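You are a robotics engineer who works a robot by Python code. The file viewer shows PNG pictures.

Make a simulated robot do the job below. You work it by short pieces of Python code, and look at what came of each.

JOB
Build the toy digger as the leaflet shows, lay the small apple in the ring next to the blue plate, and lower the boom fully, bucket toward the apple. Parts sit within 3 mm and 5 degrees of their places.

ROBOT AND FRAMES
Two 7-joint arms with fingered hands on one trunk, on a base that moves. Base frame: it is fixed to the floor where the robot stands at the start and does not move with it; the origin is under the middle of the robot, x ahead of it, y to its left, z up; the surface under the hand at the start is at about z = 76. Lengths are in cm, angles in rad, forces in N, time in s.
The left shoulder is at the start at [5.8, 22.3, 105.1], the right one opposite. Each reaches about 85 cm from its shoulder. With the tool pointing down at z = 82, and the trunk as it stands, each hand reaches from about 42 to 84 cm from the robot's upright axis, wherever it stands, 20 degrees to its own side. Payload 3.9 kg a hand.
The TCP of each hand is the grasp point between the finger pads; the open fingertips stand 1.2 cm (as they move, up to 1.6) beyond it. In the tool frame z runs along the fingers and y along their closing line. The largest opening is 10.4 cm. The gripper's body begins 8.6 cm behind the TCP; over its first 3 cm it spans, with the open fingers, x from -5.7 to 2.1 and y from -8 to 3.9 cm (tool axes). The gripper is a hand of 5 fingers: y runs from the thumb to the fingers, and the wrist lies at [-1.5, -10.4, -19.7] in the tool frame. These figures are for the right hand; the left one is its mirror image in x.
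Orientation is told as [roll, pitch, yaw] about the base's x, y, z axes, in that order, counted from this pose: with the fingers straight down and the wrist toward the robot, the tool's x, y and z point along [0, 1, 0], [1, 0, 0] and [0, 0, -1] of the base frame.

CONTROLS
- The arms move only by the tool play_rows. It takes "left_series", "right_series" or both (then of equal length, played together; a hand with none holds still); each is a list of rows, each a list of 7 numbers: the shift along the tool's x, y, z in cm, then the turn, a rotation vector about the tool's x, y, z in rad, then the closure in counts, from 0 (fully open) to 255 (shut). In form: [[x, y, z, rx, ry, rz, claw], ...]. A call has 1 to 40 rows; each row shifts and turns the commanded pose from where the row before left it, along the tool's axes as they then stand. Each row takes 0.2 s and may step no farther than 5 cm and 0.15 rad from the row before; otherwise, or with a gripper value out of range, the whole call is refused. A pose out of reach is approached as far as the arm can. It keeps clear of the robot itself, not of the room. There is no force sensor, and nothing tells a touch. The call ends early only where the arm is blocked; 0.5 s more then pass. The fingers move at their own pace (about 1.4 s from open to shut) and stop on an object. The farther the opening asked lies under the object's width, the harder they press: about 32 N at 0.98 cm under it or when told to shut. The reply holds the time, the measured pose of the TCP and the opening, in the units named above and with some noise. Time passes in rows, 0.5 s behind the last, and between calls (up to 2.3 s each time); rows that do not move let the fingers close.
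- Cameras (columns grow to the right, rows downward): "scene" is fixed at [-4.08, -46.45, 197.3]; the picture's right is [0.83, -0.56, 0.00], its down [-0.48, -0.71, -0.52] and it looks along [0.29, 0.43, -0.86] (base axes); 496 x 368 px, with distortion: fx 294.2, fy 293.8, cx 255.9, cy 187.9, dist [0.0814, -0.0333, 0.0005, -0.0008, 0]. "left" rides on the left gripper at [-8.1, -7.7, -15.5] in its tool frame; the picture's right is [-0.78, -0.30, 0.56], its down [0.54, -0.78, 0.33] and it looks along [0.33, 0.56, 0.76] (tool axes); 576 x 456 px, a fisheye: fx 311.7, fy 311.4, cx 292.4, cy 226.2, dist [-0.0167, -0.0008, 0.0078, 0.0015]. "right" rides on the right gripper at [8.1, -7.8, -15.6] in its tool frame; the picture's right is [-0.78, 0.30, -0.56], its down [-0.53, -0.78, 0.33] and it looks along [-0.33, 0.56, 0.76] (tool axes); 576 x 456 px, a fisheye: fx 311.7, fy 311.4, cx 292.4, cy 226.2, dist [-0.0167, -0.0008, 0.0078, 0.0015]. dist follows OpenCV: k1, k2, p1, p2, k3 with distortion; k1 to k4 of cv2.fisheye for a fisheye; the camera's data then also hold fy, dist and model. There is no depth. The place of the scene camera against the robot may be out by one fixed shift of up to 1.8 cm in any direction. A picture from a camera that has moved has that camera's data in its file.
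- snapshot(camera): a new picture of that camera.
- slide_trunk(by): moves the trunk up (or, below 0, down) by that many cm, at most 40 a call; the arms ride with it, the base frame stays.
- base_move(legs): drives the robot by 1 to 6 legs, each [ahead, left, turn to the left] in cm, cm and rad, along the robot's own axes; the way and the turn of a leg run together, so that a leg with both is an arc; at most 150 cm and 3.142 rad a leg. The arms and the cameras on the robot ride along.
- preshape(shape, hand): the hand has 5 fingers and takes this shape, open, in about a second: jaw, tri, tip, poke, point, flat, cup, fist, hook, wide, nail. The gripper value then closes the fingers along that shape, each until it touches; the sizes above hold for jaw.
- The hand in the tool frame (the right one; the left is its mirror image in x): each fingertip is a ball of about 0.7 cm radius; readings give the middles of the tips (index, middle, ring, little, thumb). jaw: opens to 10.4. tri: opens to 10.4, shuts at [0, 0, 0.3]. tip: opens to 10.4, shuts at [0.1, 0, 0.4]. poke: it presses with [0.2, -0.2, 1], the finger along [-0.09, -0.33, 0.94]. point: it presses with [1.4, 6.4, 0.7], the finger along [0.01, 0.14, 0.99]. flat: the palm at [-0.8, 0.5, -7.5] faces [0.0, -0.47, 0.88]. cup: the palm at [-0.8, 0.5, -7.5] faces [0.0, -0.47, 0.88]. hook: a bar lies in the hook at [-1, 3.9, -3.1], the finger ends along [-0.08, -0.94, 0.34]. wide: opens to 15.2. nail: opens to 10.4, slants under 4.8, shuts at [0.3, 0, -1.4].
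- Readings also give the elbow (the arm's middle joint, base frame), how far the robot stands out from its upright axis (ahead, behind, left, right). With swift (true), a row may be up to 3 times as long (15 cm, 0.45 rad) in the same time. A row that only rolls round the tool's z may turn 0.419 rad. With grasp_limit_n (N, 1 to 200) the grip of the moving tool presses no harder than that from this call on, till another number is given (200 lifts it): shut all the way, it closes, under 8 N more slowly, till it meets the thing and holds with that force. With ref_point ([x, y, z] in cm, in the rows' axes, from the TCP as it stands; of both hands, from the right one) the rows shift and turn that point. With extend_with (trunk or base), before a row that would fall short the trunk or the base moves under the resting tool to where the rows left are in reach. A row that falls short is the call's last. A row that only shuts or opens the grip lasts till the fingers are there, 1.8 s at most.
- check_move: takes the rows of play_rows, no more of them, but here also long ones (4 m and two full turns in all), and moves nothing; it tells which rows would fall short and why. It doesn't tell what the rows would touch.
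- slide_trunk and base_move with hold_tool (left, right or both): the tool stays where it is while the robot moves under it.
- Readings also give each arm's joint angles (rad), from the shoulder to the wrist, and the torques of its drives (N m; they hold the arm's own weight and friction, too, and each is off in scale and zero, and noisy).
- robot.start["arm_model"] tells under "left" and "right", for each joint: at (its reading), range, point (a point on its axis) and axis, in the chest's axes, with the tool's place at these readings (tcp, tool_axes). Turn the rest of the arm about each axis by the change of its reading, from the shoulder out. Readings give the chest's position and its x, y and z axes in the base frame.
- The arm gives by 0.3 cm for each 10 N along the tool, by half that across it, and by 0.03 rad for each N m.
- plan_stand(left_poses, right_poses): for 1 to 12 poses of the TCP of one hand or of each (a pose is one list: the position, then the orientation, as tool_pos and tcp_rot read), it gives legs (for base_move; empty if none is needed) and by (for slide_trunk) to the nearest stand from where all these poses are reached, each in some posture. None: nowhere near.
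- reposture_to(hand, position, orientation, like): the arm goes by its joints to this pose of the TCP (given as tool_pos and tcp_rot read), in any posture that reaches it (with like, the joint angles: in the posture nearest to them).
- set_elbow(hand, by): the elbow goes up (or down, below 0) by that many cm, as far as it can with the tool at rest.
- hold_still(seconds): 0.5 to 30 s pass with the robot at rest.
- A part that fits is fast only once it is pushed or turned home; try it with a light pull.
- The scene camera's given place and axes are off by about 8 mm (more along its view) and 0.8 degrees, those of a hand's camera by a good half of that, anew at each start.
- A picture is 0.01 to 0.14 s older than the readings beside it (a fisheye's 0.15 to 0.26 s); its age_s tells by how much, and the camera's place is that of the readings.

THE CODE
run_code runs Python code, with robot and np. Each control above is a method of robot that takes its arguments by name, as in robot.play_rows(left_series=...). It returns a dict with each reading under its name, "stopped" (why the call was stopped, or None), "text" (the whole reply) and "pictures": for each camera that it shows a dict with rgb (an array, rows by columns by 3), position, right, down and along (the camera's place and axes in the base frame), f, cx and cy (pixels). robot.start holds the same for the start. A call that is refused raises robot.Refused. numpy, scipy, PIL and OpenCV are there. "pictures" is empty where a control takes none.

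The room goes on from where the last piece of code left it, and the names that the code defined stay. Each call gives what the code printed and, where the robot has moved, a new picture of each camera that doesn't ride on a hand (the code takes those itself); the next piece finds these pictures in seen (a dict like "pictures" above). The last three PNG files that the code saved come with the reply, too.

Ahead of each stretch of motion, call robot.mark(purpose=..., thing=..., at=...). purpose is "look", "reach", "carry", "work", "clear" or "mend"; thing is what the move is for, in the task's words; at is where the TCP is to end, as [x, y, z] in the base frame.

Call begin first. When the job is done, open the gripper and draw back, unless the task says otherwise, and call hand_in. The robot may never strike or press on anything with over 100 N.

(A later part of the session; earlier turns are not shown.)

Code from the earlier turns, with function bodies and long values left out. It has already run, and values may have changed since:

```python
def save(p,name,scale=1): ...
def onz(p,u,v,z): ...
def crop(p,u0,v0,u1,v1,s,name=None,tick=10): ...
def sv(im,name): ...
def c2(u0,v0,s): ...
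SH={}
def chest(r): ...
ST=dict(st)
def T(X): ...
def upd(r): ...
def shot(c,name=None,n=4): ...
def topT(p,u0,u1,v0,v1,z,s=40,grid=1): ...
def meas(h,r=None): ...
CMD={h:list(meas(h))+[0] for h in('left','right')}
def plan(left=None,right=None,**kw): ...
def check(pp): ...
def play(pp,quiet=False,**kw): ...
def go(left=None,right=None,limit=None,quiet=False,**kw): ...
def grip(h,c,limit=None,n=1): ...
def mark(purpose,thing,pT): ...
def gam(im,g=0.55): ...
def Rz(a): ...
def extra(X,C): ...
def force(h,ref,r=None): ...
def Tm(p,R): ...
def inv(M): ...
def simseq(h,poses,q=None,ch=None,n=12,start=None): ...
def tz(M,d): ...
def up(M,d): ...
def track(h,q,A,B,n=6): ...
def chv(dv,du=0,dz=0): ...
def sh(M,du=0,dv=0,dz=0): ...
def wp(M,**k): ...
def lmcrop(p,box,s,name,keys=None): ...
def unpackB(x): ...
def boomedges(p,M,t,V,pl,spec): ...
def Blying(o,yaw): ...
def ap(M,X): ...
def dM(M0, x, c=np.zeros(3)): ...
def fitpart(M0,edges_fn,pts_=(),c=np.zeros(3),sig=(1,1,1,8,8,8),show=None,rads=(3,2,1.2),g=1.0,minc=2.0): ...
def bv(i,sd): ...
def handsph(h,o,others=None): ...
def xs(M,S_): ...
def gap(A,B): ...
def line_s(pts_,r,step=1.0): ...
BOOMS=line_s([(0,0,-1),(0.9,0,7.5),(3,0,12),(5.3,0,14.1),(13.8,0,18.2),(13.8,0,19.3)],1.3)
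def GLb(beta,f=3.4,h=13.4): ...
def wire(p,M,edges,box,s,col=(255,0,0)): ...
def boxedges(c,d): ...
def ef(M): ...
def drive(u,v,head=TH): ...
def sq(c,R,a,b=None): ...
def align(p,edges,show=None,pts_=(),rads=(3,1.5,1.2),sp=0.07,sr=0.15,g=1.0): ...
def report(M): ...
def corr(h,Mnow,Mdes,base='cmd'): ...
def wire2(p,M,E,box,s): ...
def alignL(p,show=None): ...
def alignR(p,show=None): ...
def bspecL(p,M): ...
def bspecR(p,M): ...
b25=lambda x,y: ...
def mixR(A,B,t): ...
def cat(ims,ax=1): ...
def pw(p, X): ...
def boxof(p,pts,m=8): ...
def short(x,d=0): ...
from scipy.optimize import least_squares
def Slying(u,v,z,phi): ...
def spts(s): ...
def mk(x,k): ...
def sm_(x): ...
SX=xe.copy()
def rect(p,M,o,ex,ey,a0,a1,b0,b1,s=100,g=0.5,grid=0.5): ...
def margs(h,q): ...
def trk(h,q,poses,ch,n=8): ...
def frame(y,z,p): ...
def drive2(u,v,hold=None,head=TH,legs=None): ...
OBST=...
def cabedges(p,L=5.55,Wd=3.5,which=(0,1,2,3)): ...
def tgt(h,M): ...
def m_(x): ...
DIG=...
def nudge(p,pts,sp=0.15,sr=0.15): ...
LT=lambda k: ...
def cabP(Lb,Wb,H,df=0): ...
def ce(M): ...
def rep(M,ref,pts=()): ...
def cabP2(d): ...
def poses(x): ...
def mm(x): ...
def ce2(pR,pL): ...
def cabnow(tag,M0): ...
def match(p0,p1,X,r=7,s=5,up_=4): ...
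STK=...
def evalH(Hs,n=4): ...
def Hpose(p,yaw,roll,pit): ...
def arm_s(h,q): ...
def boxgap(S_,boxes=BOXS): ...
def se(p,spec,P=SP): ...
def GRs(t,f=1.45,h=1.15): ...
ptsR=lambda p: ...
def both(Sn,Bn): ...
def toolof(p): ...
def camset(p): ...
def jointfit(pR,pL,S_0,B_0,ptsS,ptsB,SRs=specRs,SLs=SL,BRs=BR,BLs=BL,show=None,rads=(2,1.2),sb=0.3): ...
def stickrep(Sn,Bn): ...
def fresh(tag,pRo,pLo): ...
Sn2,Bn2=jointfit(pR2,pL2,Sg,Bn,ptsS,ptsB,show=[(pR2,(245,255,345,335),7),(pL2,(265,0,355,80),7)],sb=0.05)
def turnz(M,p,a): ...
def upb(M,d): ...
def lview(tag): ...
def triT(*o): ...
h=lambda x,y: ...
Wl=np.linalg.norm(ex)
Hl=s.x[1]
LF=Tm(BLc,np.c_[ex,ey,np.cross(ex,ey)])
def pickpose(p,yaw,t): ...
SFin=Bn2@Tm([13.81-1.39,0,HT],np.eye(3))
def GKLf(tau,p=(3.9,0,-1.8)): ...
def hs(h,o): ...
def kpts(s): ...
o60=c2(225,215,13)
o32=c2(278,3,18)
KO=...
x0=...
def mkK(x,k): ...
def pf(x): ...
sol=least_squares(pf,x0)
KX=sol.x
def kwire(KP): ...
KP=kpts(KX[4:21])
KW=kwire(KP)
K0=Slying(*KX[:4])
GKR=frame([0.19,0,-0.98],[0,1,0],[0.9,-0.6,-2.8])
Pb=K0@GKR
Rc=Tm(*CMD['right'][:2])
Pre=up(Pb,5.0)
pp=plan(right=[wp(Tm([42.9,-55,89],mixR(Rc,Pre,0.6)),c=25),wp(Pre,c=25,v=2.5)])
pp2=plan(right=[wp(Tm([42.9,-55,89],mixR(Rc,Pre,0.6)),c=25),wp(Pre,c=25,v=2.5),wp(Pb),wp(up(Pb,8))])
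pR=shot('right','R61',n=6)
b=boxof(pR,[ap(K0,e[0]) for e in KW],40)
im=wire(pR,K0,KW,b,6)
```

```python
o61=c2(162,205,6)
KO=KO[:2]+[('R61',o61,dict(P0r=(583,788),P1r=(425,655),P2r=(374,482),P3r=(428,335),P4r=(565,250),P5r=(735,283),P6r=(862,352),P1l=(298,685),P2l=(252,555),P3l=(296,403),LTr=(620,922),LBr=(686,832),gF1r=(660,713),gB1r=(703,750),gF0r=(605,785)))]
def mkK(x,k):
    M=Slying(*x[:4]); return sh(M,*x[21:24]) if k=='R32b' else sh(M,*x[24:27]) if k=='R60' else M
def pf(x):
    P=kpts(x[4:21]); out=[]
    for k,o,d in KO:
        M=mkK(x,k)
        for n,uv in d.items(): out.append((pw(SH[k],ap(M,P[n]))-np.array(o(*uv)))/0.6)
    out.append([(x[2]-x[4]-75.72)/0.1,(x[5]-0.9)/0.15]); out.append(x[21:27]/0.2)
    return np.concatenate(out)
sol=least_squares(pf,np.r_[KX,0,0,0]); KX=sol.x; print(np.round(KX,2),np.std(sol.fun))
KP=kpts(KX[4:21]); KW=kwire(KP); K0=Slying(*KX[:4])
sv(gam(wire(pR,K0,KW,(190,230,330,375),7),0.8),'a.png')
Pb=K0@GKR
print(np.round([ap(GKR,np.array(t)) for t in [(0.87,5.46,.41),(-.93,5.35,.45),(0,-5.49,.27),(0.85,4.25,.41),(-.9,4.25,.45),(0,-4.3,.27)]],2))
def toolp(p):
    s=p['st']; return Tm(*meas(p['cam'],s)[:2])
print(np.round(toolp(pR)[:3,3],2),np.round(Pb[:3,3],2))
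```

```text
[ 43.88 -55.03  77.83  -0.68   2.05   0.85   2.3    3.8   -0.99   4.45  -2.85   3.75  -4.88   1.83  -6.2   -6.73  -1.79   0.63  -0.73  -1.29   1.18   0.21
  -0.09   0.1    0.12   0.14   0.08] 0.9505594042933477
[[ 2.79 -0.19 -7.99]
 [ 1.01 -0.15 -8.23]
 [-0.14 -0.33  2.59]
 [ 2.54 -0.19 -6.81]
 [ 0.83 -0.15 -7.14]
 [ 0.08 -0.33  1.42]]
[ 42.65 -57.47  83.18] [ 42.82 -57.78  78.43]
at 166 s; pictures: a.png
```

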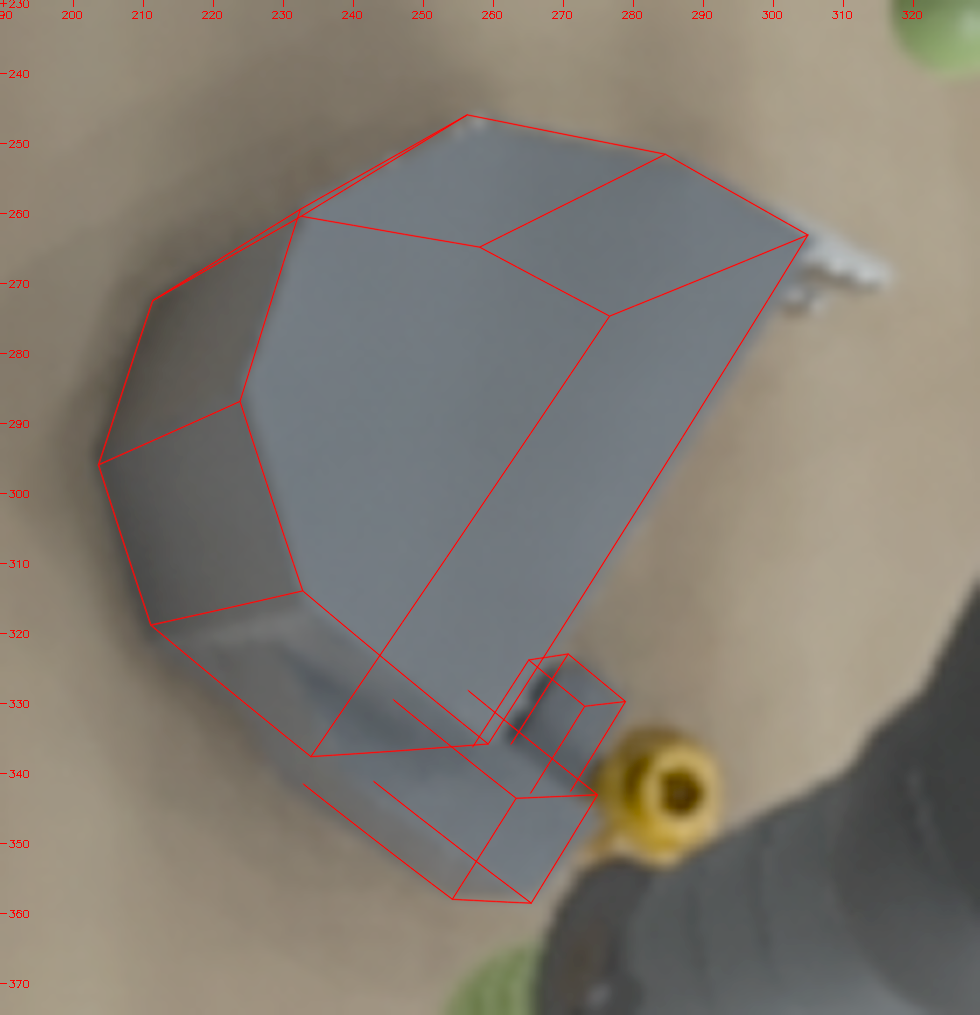

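```python
def sync():
    r=robot.snapshot(camera='scene'); 
    if 'right_tool_pos' in r: upd(r)
    return r
r=sync(); print('right_tool_pos' in r, np.round(meas('right')[0],2))
GKR=frame([0.21,0,-0.98],[0,1,0],[0.75,-0.5,-2.85]); Pb=K0@GKR
G=tgt('right',Pb); ref=dict(ST)
r=go(right=[wp(up(G,2.6),v=1.4),wp(G,v=1.0)])
force('right',ref); sync(); print(np.round(meas('right')[0]-Pb[:3,3],2))
pR=shot('right','R62')
sv(gam(wire(pR,K0,KW,(190,180,370,400),5),0.8),'a.png')
```

```text
False [ 42.65 -57.47  83.18]
t 167.6 stopped None base [0.71, 1.07, 0.125] chest [2.73, 1.29, 105.82]
right T [ 42.64 -57.83  78.26] rpyT [  -0.7   -0.2 -116.5] open 9.64 q [2.065, 1.271, -2.21, 1.541, -1.944, 1.688, -0.84] elbT [ 18. -52. 107.]
  err [-0.26  0.18 -0.25] [0.13 0.77 0.34] tq [9.86, -5.15, 5.29, -0.7, -0.58, 0.57, -0.05]
F(table) [-2.2 -0.1  1. ] M [ 0.08 -0.54  0.28] at(tool) [  2.4 -14.5 -20.6]
[-0.03 -0.11 -0.07]
at 168 s; pictures: scene, a.png
```

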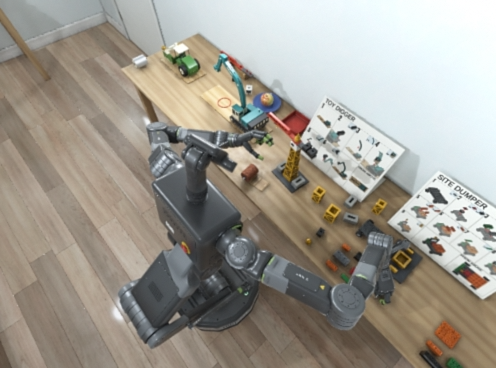

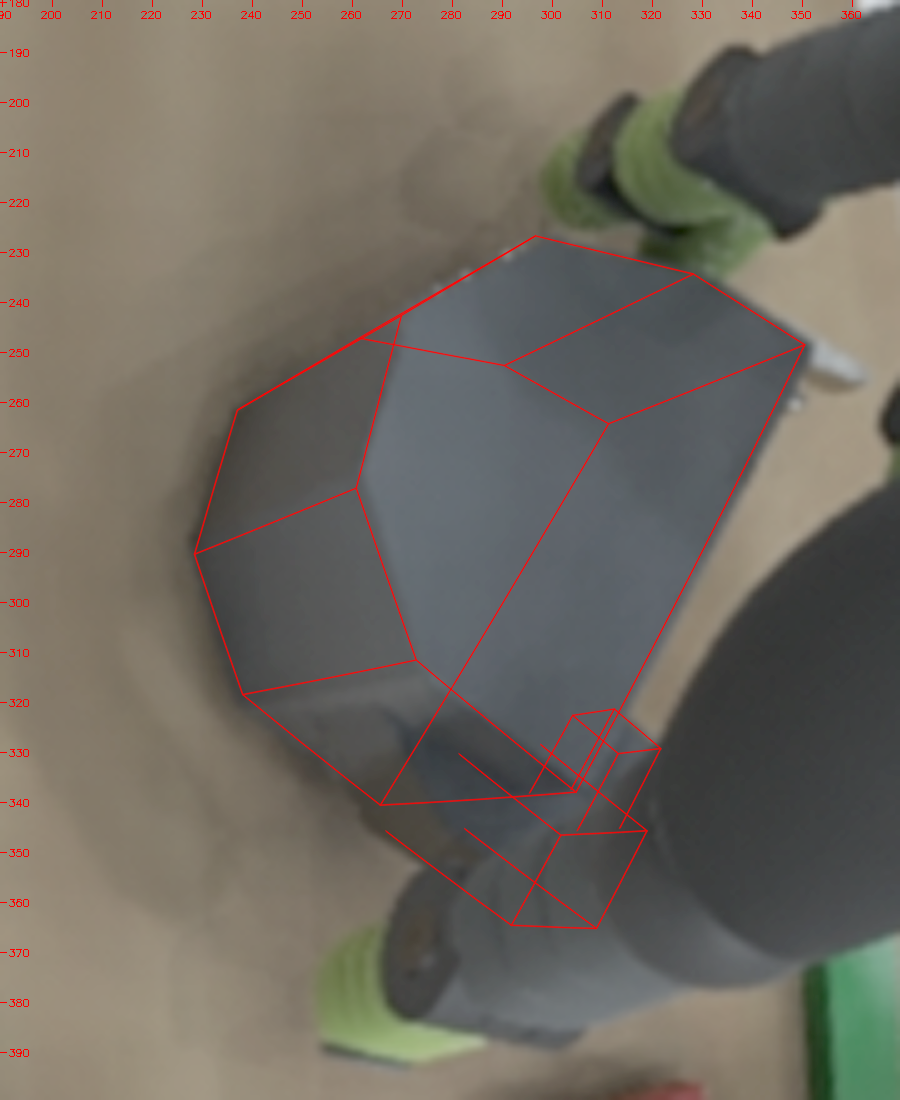

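```python
r=grip('right',140,limit=12,n=4)
print(ST['right_fingertips'])
pR=shot('right','R63')
sv(gam(wire(pR,K0,KW,(190,180,370,400),5),0.8),'a.png')
```

```text
t 169.4 stopped None base [0.71, 1.07, 0.125] chest [2.72, 1.28, 105.82]
right T [ 42.63 -57.83  78.28] rpyT [  -0.7   -0.2 -116.5] open 6.65 q [2.066, 1.271, -2.21, 1.541, -1.944, 1.688, -0.84] elbT [ 18. -52. 107.]
  err [-0.27  0.18 -0.23] [0.13 0.77 0.34] tq [9.83, -5.22, 5.52, -0.88, -0.55, 0.59, -0.11]
[[0.74, 3.93, 0.4], [-0.91, 4.21, 0.4], [-2.5, -0.68, -6.16], [-3.63, -0.84, -6.76], [0.01, -4.0, 0.32]]
at 169 s; pictures: scene, a.png
```

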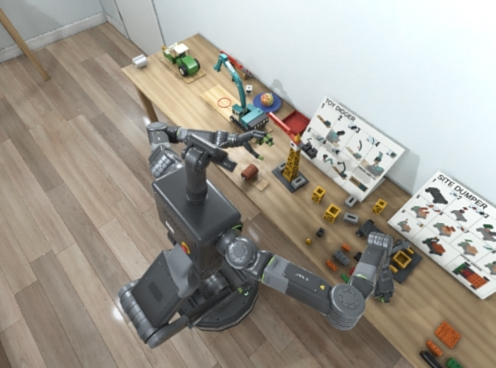

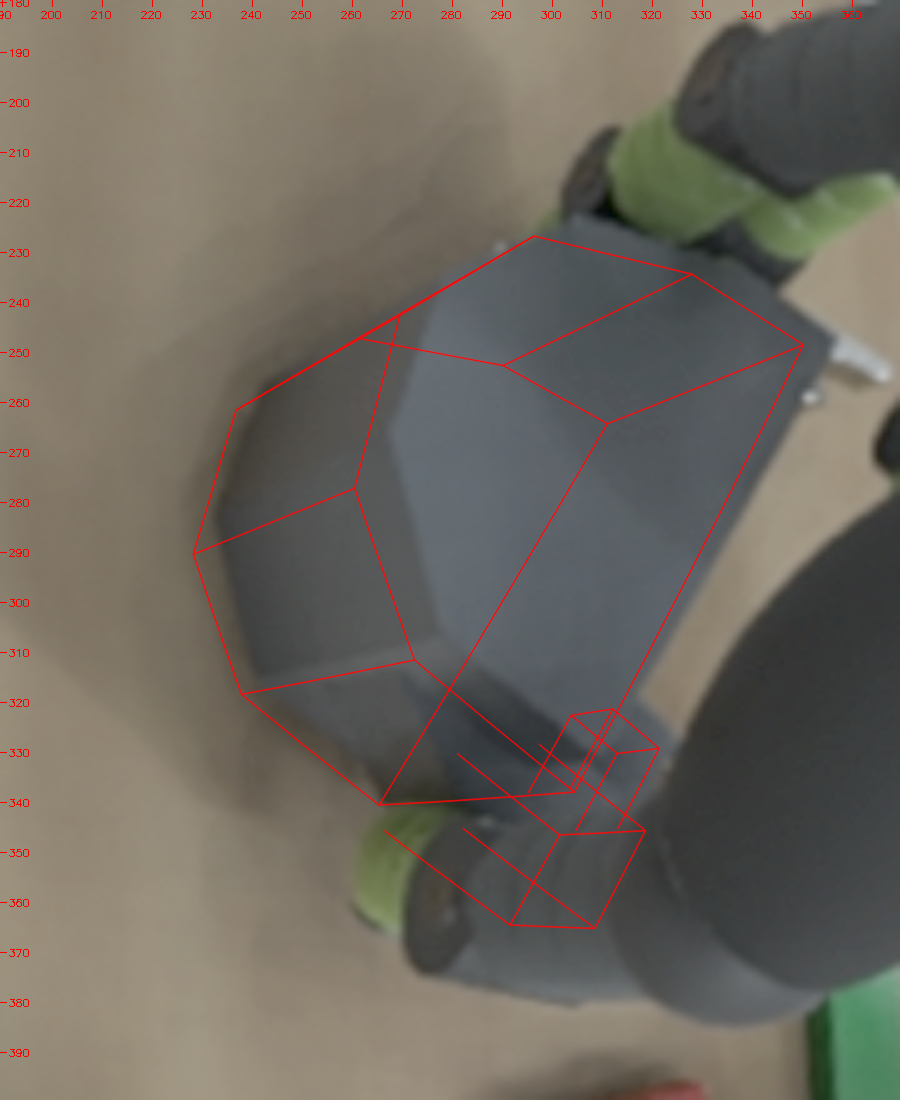

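```python
Rc=Tm(*CMD['right'][:2])
mark('carry','bucket',[61.3,69.3,95.5])
r=go(right=[wp(sh(Rc,0.2,-0.1,1.5),v=0.8),wp(sh(Rc,0.3,0.3,5.5),v=1.8)])
print(ST['right_fingertips'])
pR=shot('right','R64'); save(pR,'b.png',2)
def fixcam(p,h):
    """camera placed rigidly on the last measured tool pose"""
    return p
Kn=Tm(*meas('right')[:2])@inv(GKR)
sv(gam(wire(pR,Kn,KW,(190,180,370,400),5),0.8),'a.png')
```

```text
t 171.2 stopped None base [0.71, 1.07, 0.125] chest [2.72, 1.29, 105.82]
right T [ 43.09 -57.55  83.8 ] rpyT [  -0.7   -0.2 -116.5] open 6.64 q [2.164, 1.288, -2.149, 1.56, -1.948, 1.827, -0.908] elbT [ 17. -52. 109.]
  err [-0.11  0.15 -0.21] [0.13 0.77 0.34] tq [9.64, -6.8, 5.71, -1.04, -0.53, 0.55, -0.1]
[[0.85, 3.91, 0.36], [-0.91, 4.21, 0.4], [-2.52, -0.57, -6.47], [-3.75, -0.49, -7.04], [0.01, -4.0, 0.32]]
at 171 s; pictures: scene, b.png, a.png
```

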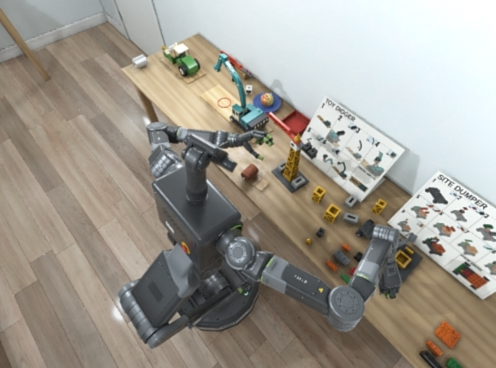

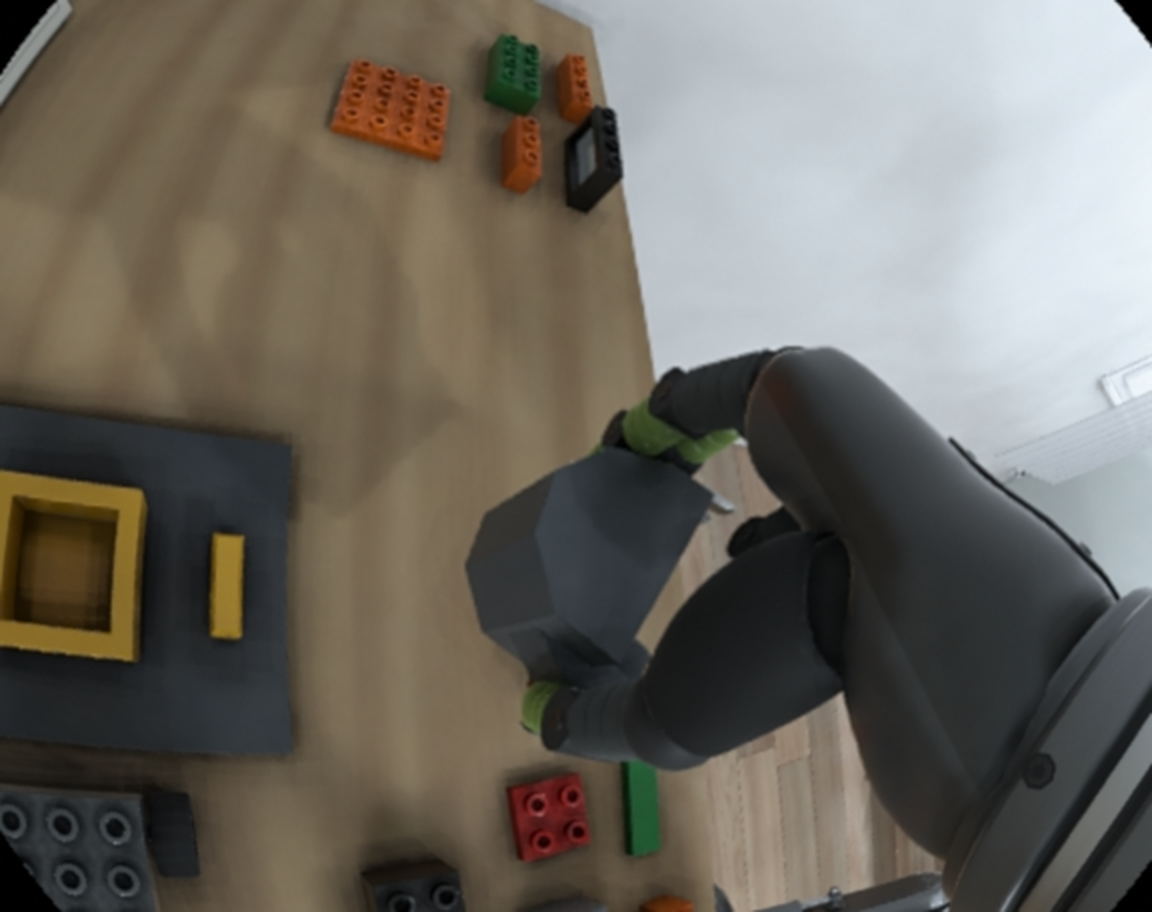

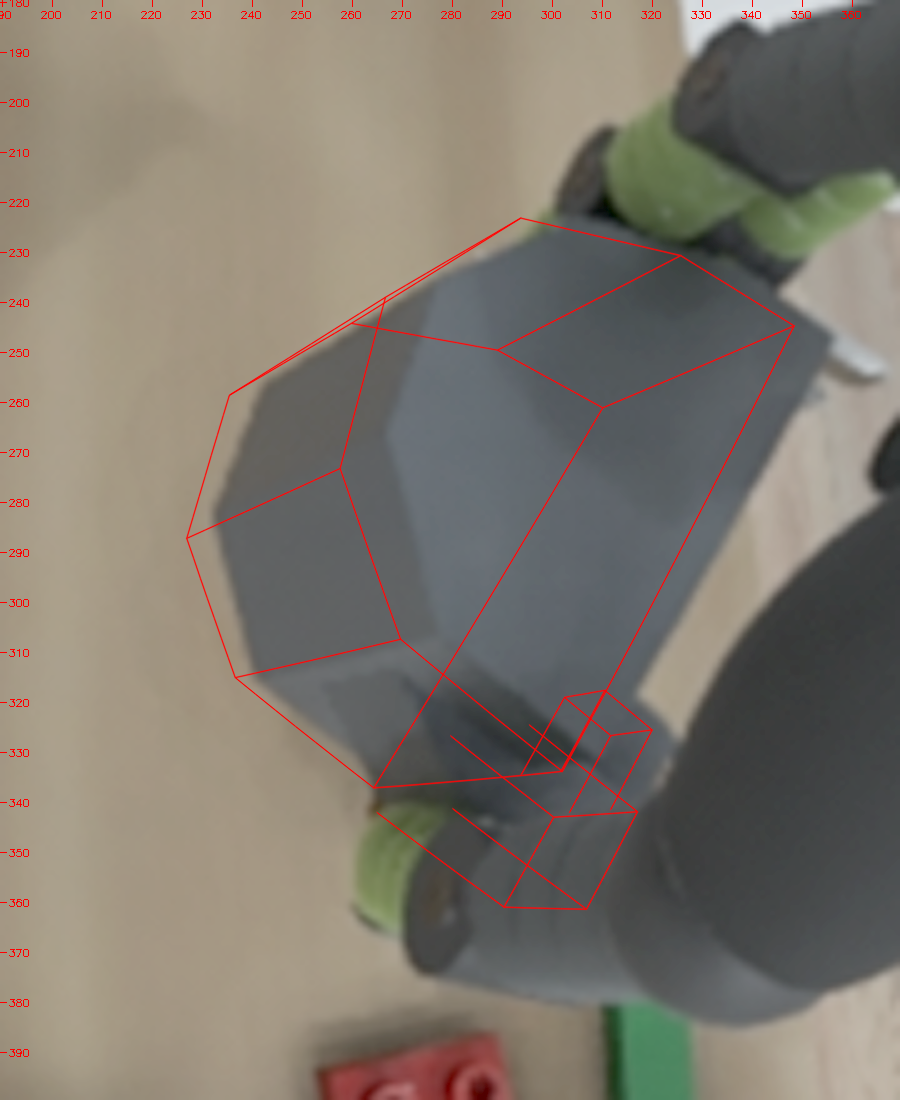

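```python
o=c2(190,180,5)
KRpts=dict(P4r=(572,210),P5r=(730,255),P6r=(835,338),P3r=(437,287),P2r=(387,435),P1r=(437,635),P1l=(255,677),P2l=(212,513),P3l=(267,383))
kspecR=[('P5r','P6r',.1,.9),('P6r','P0r',.15,.7),('P1l','P2l',.1,.9),('P2l','P3l',.1,.9),('P3r','P4r',.1,.8),('P3l','P3r',.1,.9),('P1l','P0l',.1,.7),('P1r','P2r',.1,.9),('P2r','P3r',.1,.9)]
MR=Tm(*meas('right')[:2])
Kn=fitpart(Kn,se(pR,kspecR,KP),[(pR,KP[k],o(*uv),1.2) for k,uv in KRpts.items()],c=np.array([2,0,-3.]),sig=(.5,.5,.2,3,3,6),rads=(1.5,1.2),show=[(pR,(220,205,370,350),5)])
GKR1=inv(Kn)@MR; print(np.round(GKR1,2))
Rc=Tm(*CMD['right'][:2])
Rtr=pickpose([41.5,-33,95],-55,3)
pp=plan(right=[wp(Tm([42.5,-52,91],mixR(Rc,Rtr,0.3))),wp(Rtr)],v=3.2,w=0.12); check(pp)
print(xs(Rtr,hs('right',6.6))[:,0].max()+2.4)
```

```text
x [-0.139  0.063  0.554  0.068 -1.629 -2.95 ] 
sd [0.016 0.011 0.026 0.272 0.15  0.26 ] 
edges [(8, -0.34, 0.19), (21, 0.32, 0.21), (9, -0.01, 0.25), (9, -0.07, 0.22), (7, 0.4, 0.33), (13, 0.08, 0.28), (6, 0.28, 0.43), (11, 0.24, 0.49), (11, -0.18, 0.43)]
pts [ 0.2 -0.1 -0.3  0.6  0.2 -0.1  0.  -1.5 -0.2  2.1  0.5 -1.5 -0.2 -1.4 -0.2  1.7 -1.1 -0.3]
[[ 0.97  0.26 -0.02  0.9 ]
 [ 0.03 -0.01  1.    0.03]
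 [ 0.26 -0.97 -0.02 -2.87]
 [ 0.    0.    0.    1.  ]]
[12] every row is in reach
right fingertips at the last pose, as now bent (base frame): [[48.4, -29.9, 94.5], [47.2, -31.3, 94.5], [42.7, -29.1, 101.3], [41.7, -29.9, 101.8], [42.4, -24.6, 94.7]]
47.53592127419988
at 171 s; pictures: scene, fit.png
```

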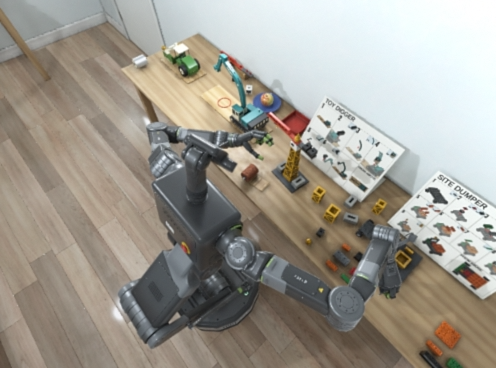

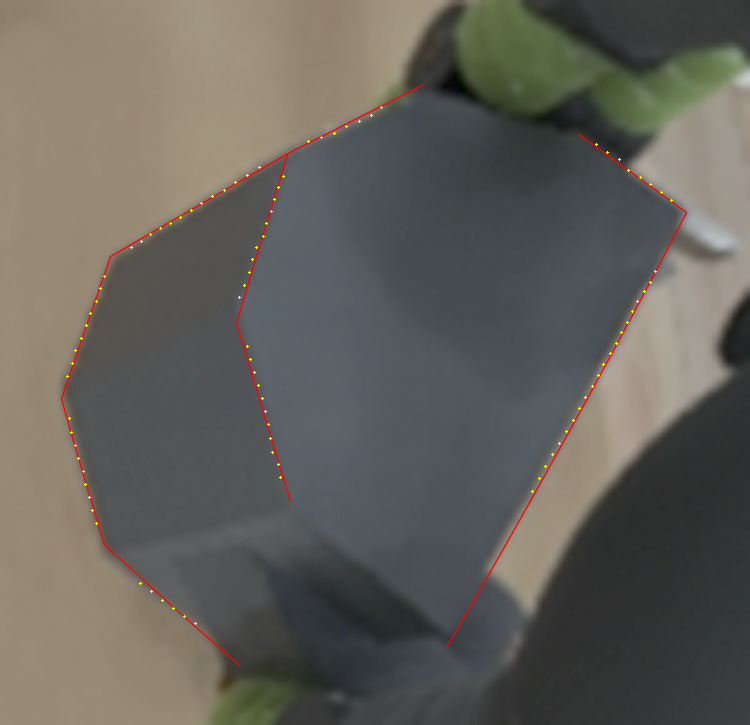

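```python
r=play(pp)
pR=shot('right','R65')
ps=robot.snapshot(camera='scene')['pictures']['scene']
cat([gam(crop(ps,325,240,405,315,8),0.8),topT(pR,32,54,-62,-34,77.5,s=24,grid=2)]).save('a.png')
print(ST['right_fingertips'])
assert ST['right_opening']>6
r=drive2(1.0,56.0)
pR=shot('right','R66'); pL=shot('left','L66'); save(pR,'b.png',2); save(pL,'c.png',2); print(ST['right_fingertips'])
```

```text
t 174.7 stopped None base [0.71, 1.07, 0.125] chest [2.79, 1.29, 105.65]
right T [ 41.4  -32.85  94.91] rpyT [  2.4   0.6 -54.8] open 6.64 q [2.396, 1.215, -1.927, 2.321, -1.834, 1.845, -1.199] elbT [ 17. -51. 113.]
  err [-0.1   0.15 -0.09] [0.13 0.82 0.22] tq [8.28, -6.21, 4.94, -1.8, -0.82, 0.23, -0.1]
[[0.9, 3.74, 0.35], [-0.91, 4.21, 0.4], [-2.52, -0.57, -6.47], [-3.75, -0.49, -7.04], [0.01, -4.0, 0.32]]
t 178.1 stopped None base [-5.68, 55.91, 0.117] chest [-3.69, 56.05, 105.69]
left T [43.24 62.59 99.6 ] rpyT [-60.7 -61.9 -14. ] open 6.67 q [0.695, 1.08, -0.771, 2.25, 0.661, 0.26, 0.953] elbT [ 17. 107.  91.]
right T [41.68 22.02 94.91] rpyT [  2.3   0.6 -54.8] open 6.33 q [2.398, 1.215, -1.927, 2.321, -1.833, 1.847, -1.197] elbT [ 17.   4. 113.]
base T [ 1.18 56.19  0.  ] -0.2963937969693682 None
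[[0.81, 3.84, 0.37], [-0.91, 4.08, 0.37], [-2.52, -0.57, -6.47], [-3.75, -0.49, -7.04], [0.05, -3.99, 0.36]]
at 178 s; pictures: scene, a.png, b.png, c.png
```

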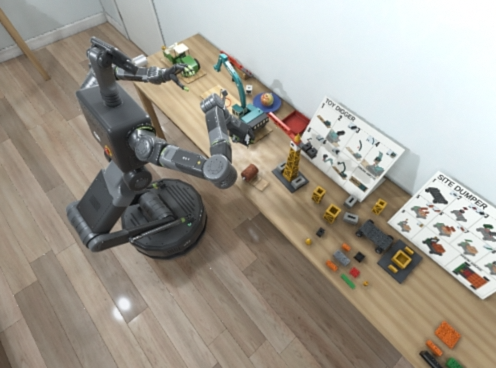

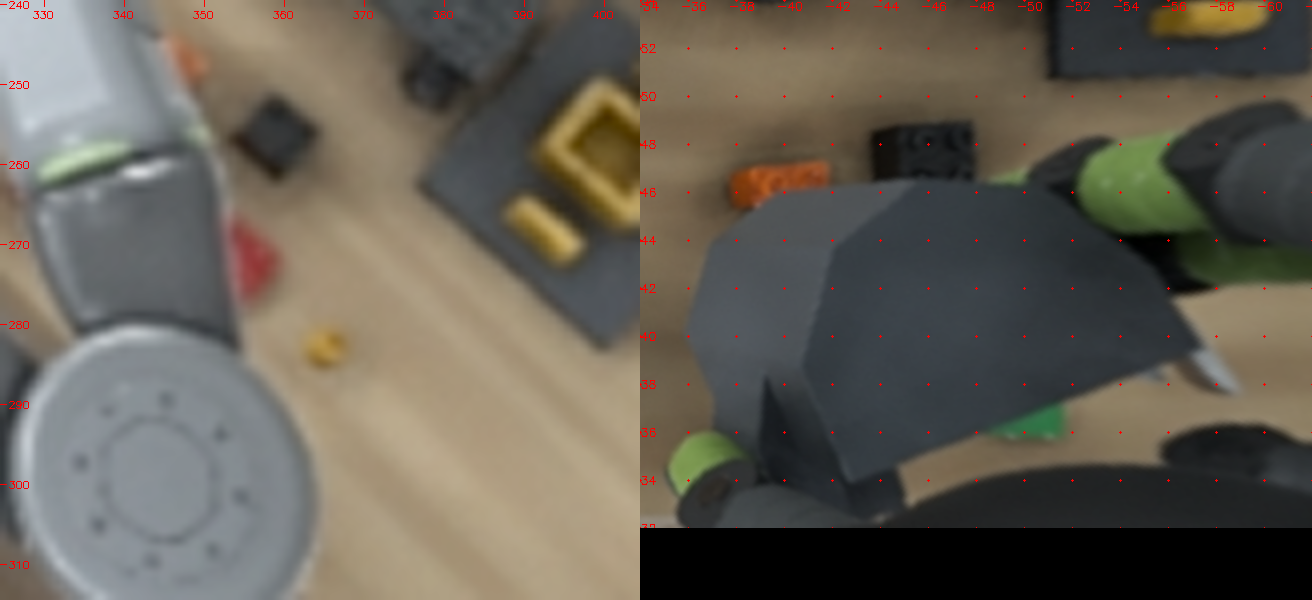

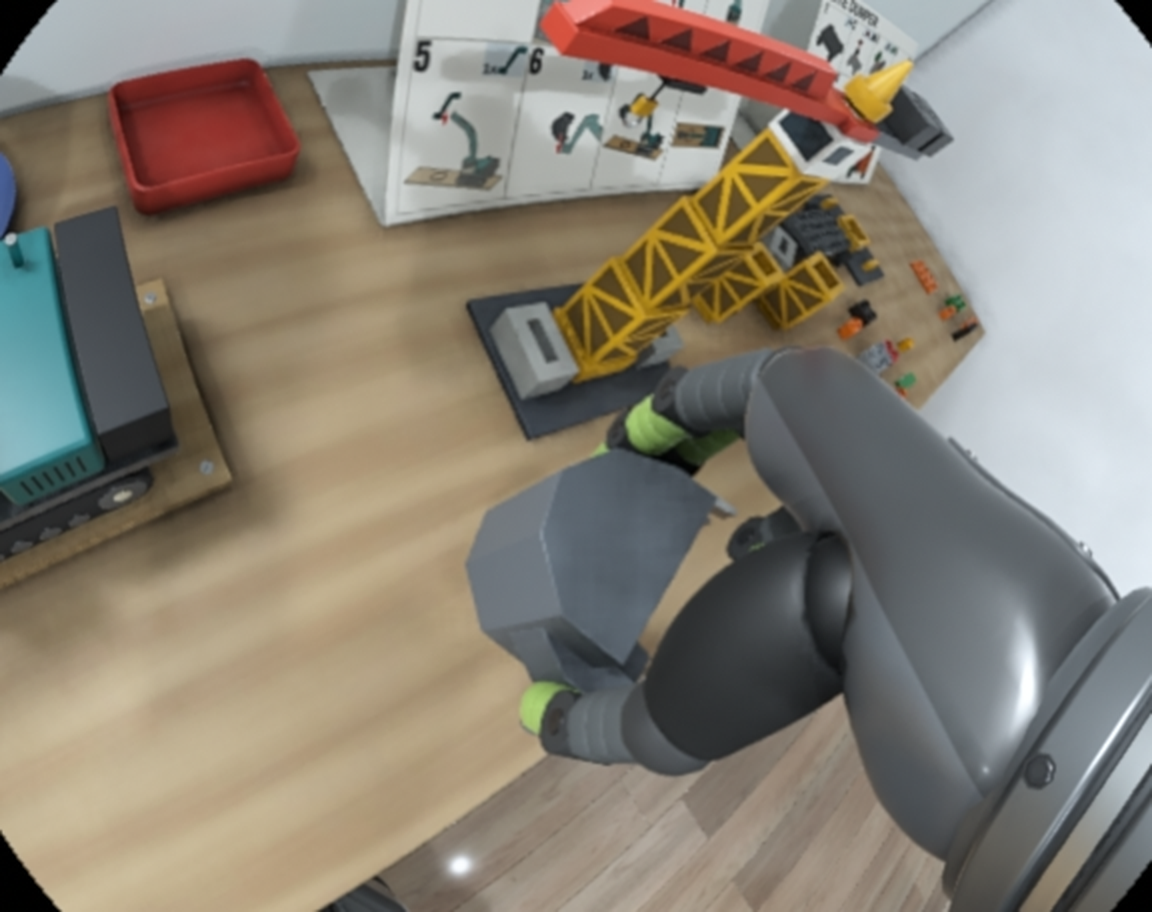

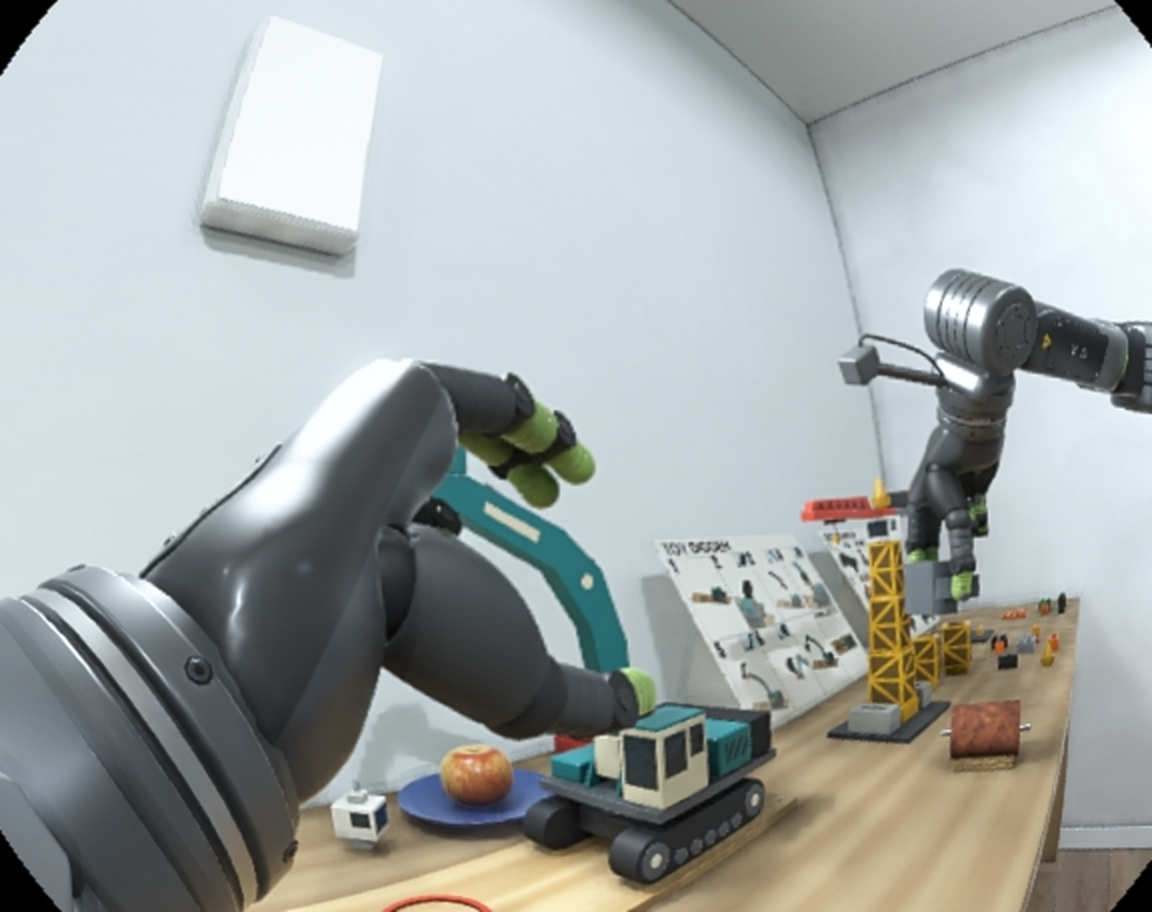

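```python
sv(rect(pR,LF,(0,0,0),(1,0,0),(0,1,0),0,Wl*0.55,0,Hl*0.45,s=50,g=0.9,grid=50),'a.png')
ch=chest(ST); qR=np.array(ST['right_joint angles']); qL=np.array(ST['left_joint angles'])
Rc=Tm(*CMD['right'][:2]); Lc=Tm(*CMD['left'][:2])
for tau in (15,25,35):
    for p in ((1.7,0,-2.3),(2.1,0,-2.7)):
        G_=GKLf(tau,p); print(tau,p,gap(xs(GKR1,hs('right',6.6)),xs(G_,hs('left',5.8))),gap(xs(GKR1,hs('right',6.6)),xs(tz(G_,-3),hs('left',5.8))))
GKL=GKLf(25,(1.8,0,-2.4))
PEGB=np.array([KX[19],0,KX[18]])
KFin=SFin@Tm(np.array([10.25,0,SX[13]])-PEGB,np.eye(3)); FL=KFin@GKL; print(np.round(FL,2))
Hk=Hpose([44,47,98.5],-15,62,-5); HA=Hk@GKL; HB=Hk@GKR1
print(np.round(HA,2)); print(np.round(HB,2))
pp=plan(right=[wp(Tm([43,36,96],mixR(Rc,HB,0.6))),wp(HB)],left=[wp(tz(HA,-8),c=100)],v=3.2,w=0.12); check(pp)
ENV=np.vstack([xs(Bn2,BOOMS),DIG,[[56.5,43.3,85.5,4]],xs(SFin,STK),OBST])
BKS=np.array([(1.8,l,-3,2.9) for l in (-0.5,0.5)]+[(-1,0,0,1.3),(-0.5,1,-6.8,1),(-0.5,-1,-6.8,1)])
for a,b in zip(pp['left'],pp['right']):
    A=Tm(a[0],a[1]); B=Tm(b[0],b[1])
    print(np.round(a[0],1),np.round(b[0],1),gap(xs(A,hs('left',6.3)),xs(B,hs('right',6.6)))[0],gap(xs(A,hs('left',6.3)),xs(B@inv(GKR1),BKS))[0],gap(xs(B,hs('right',6.6)),ENV)[0])
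```

```text
15 (1.7, 0, -2.3) (1.3, 12, 0) (2.9, 13, 0)
15 (2.1, 0, -2.7) (1.4, 3, 4) (2.9, 3, 4)
25 (1.7, 0, -2.3) (1.3, 12, 0) (2.5, 12, 0)
25 (2.1, 0, -2.7) (1.4, 3, 4) (3.0, 13, 0)
35 (1.7, 0, -2.3) (1.1, 13, 1) (2.0, 12, 0)
35 (2.1, 0, -2.7) (1.5, 3, 4) (2.6, 12, 0)
[[ 0.    1.   -0.01 61.35]
 [ 0.43 -0.01 -0.9  69.4 ]
 [-0.9  -0.   -0.43 95.92]
 [ 0.    0.    0.    1.  ]]
[[ 0.87  0.45  0.21 46.34]
 [ 0.29 -0.12 -0.95 48.77]
 [-0.41  0.88 -0.23 97.53]
 [ 0.    0.    0.    1.  ]]
[[-0.07  0.9  -0.44 46.65]
 [ 0.99  0.12  0.1  47.49]
 [ 0.14 -0.43 -0.89 97.17]
 [ 0.    0.    0.    1.  ]]
[12, 12] every row is in reach
left fingertips at the last pose, as now bent (base frame): [[38.8, 60.8, 103.2], [40.2, 61.5, 102.6], [37.4, 67.8, 99.1], [38.0, 68.9, 98.7], [35.6, 61.7, 95.7]]
right fingertips at the last pose, as now bent (base frame): [[43.2, 54.8, 95.1], [43.8, 53.2, 94.8], [43.3, 50.4, 102.7], [43.7, 49.1, 103.0], [36.6, 52.3, 98.6]]
[43.3 62.1 99.6] [41.8 22.5 95. ] 25.4 35.5 7.3
[43.4 61.7 99.6] [42.  24.2 95.2] 23.8 33.3 6.9
[43.5 61.1 99.5] [42.2 26.6 95.3] 21.7 30.3 6.6
[43.7 60.5 99.5] [42.4 28.9 95.5] 19.7 27.4 7.1
[43.8 59.9 99.5] [42.6 31.3 95.7] 17.9 24.4 8.1
[44.  59.3 99.5] [42.8 33.6 95.8] 16.3 21.4 8.4
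[44.1 58.7 99.5] [43.2 36.1 96. ] 14.8 18.3 9.2
[44.2 58.1 99.5] [43.9 38.9 96.3] 13.3 14.9 8.7
[44.4 57.6 99.4] [44.8 41.7 96.6] 11.9 11.5 7.5
[44.5 57.  99.4] [45.7 44.6 96.9] 9.6 8.2 6.6
[44.6 56.5 99.4] [46.4 46.7 97.1] 7.3 6.0 5.9
[44.7 56.4 99.4] [46.6 47.5 97.2] 6.5 5.2 5.7
at 178 s; pictures: scene, a.png
```

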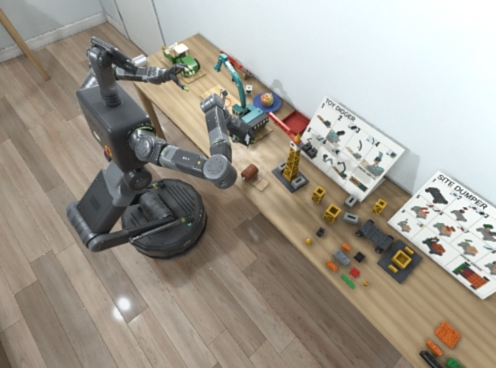

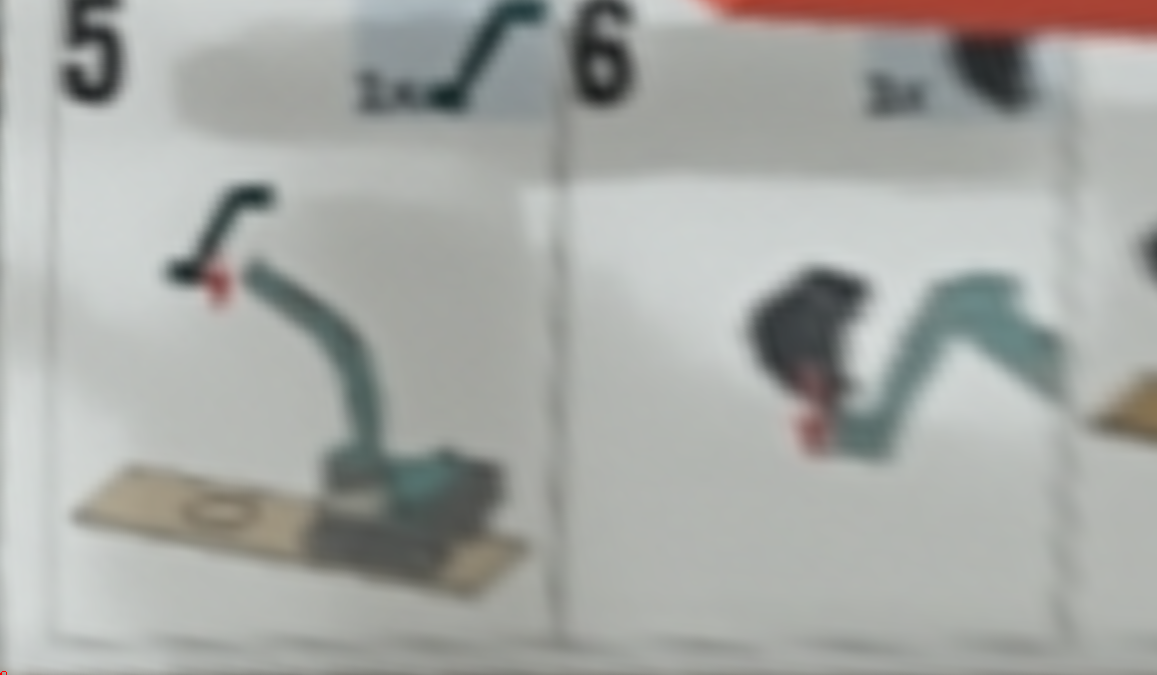

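```python
mark('carry','bucket',FL[:3,3])
r=play(pp)
pR=shot('right','R67'); pL=shot('left','L67')
Kn=Tm(*meas('right')[:2])@inv(GKR1)
save(pL,'a.png',2)
b=boxof(pL,[ap(Kn,e[0]) for e in KW],30); print(b); bL=b
sv(gam(wire(pL,Kn,KW,b,6),0.8),'b.png')
sv(gam(wire(pR,Kn,KW,(190,180,370,400),4),0.8),'c.png')
```

```text
t 181.5 stopped None base [-5.68, 55.92, 0.117] chest [-3.78, 56.23, 106.04]
left T [44.77 56.64 99.32] rpyT [-60.8 -61.7 -13.9] open 6.28 q [0.744, 0.831, -0.808, 2.204, 0.618, 0.079, 0.876] elbT [ 21. 102.  87.]
right T [46.49 47.8  97.12] rpyT [ 8.9 25.9  7.6] open 6.32 q [2.143, 0.621, -1.667, 1.794, -1.323, 1.429, -2.023] elbT [ 32.  16. 116.]
  err [ 0.1   0.27 -0.09] [-0.32  0.38 -0.08] tq [9.93, 3.66, 5.04, 3.74, -0.05, 0.79, 0.06]
  err [-0.16  0.31 -0.05] [-0.02  0.51 -0.11] tq [14.25, -1.47, 6.0, -2.16, -0.19, -0.18, -0.11]
[276, 237, 429, 370]
at 181 s; pictures: scene, a.png, b.png, c.png
```

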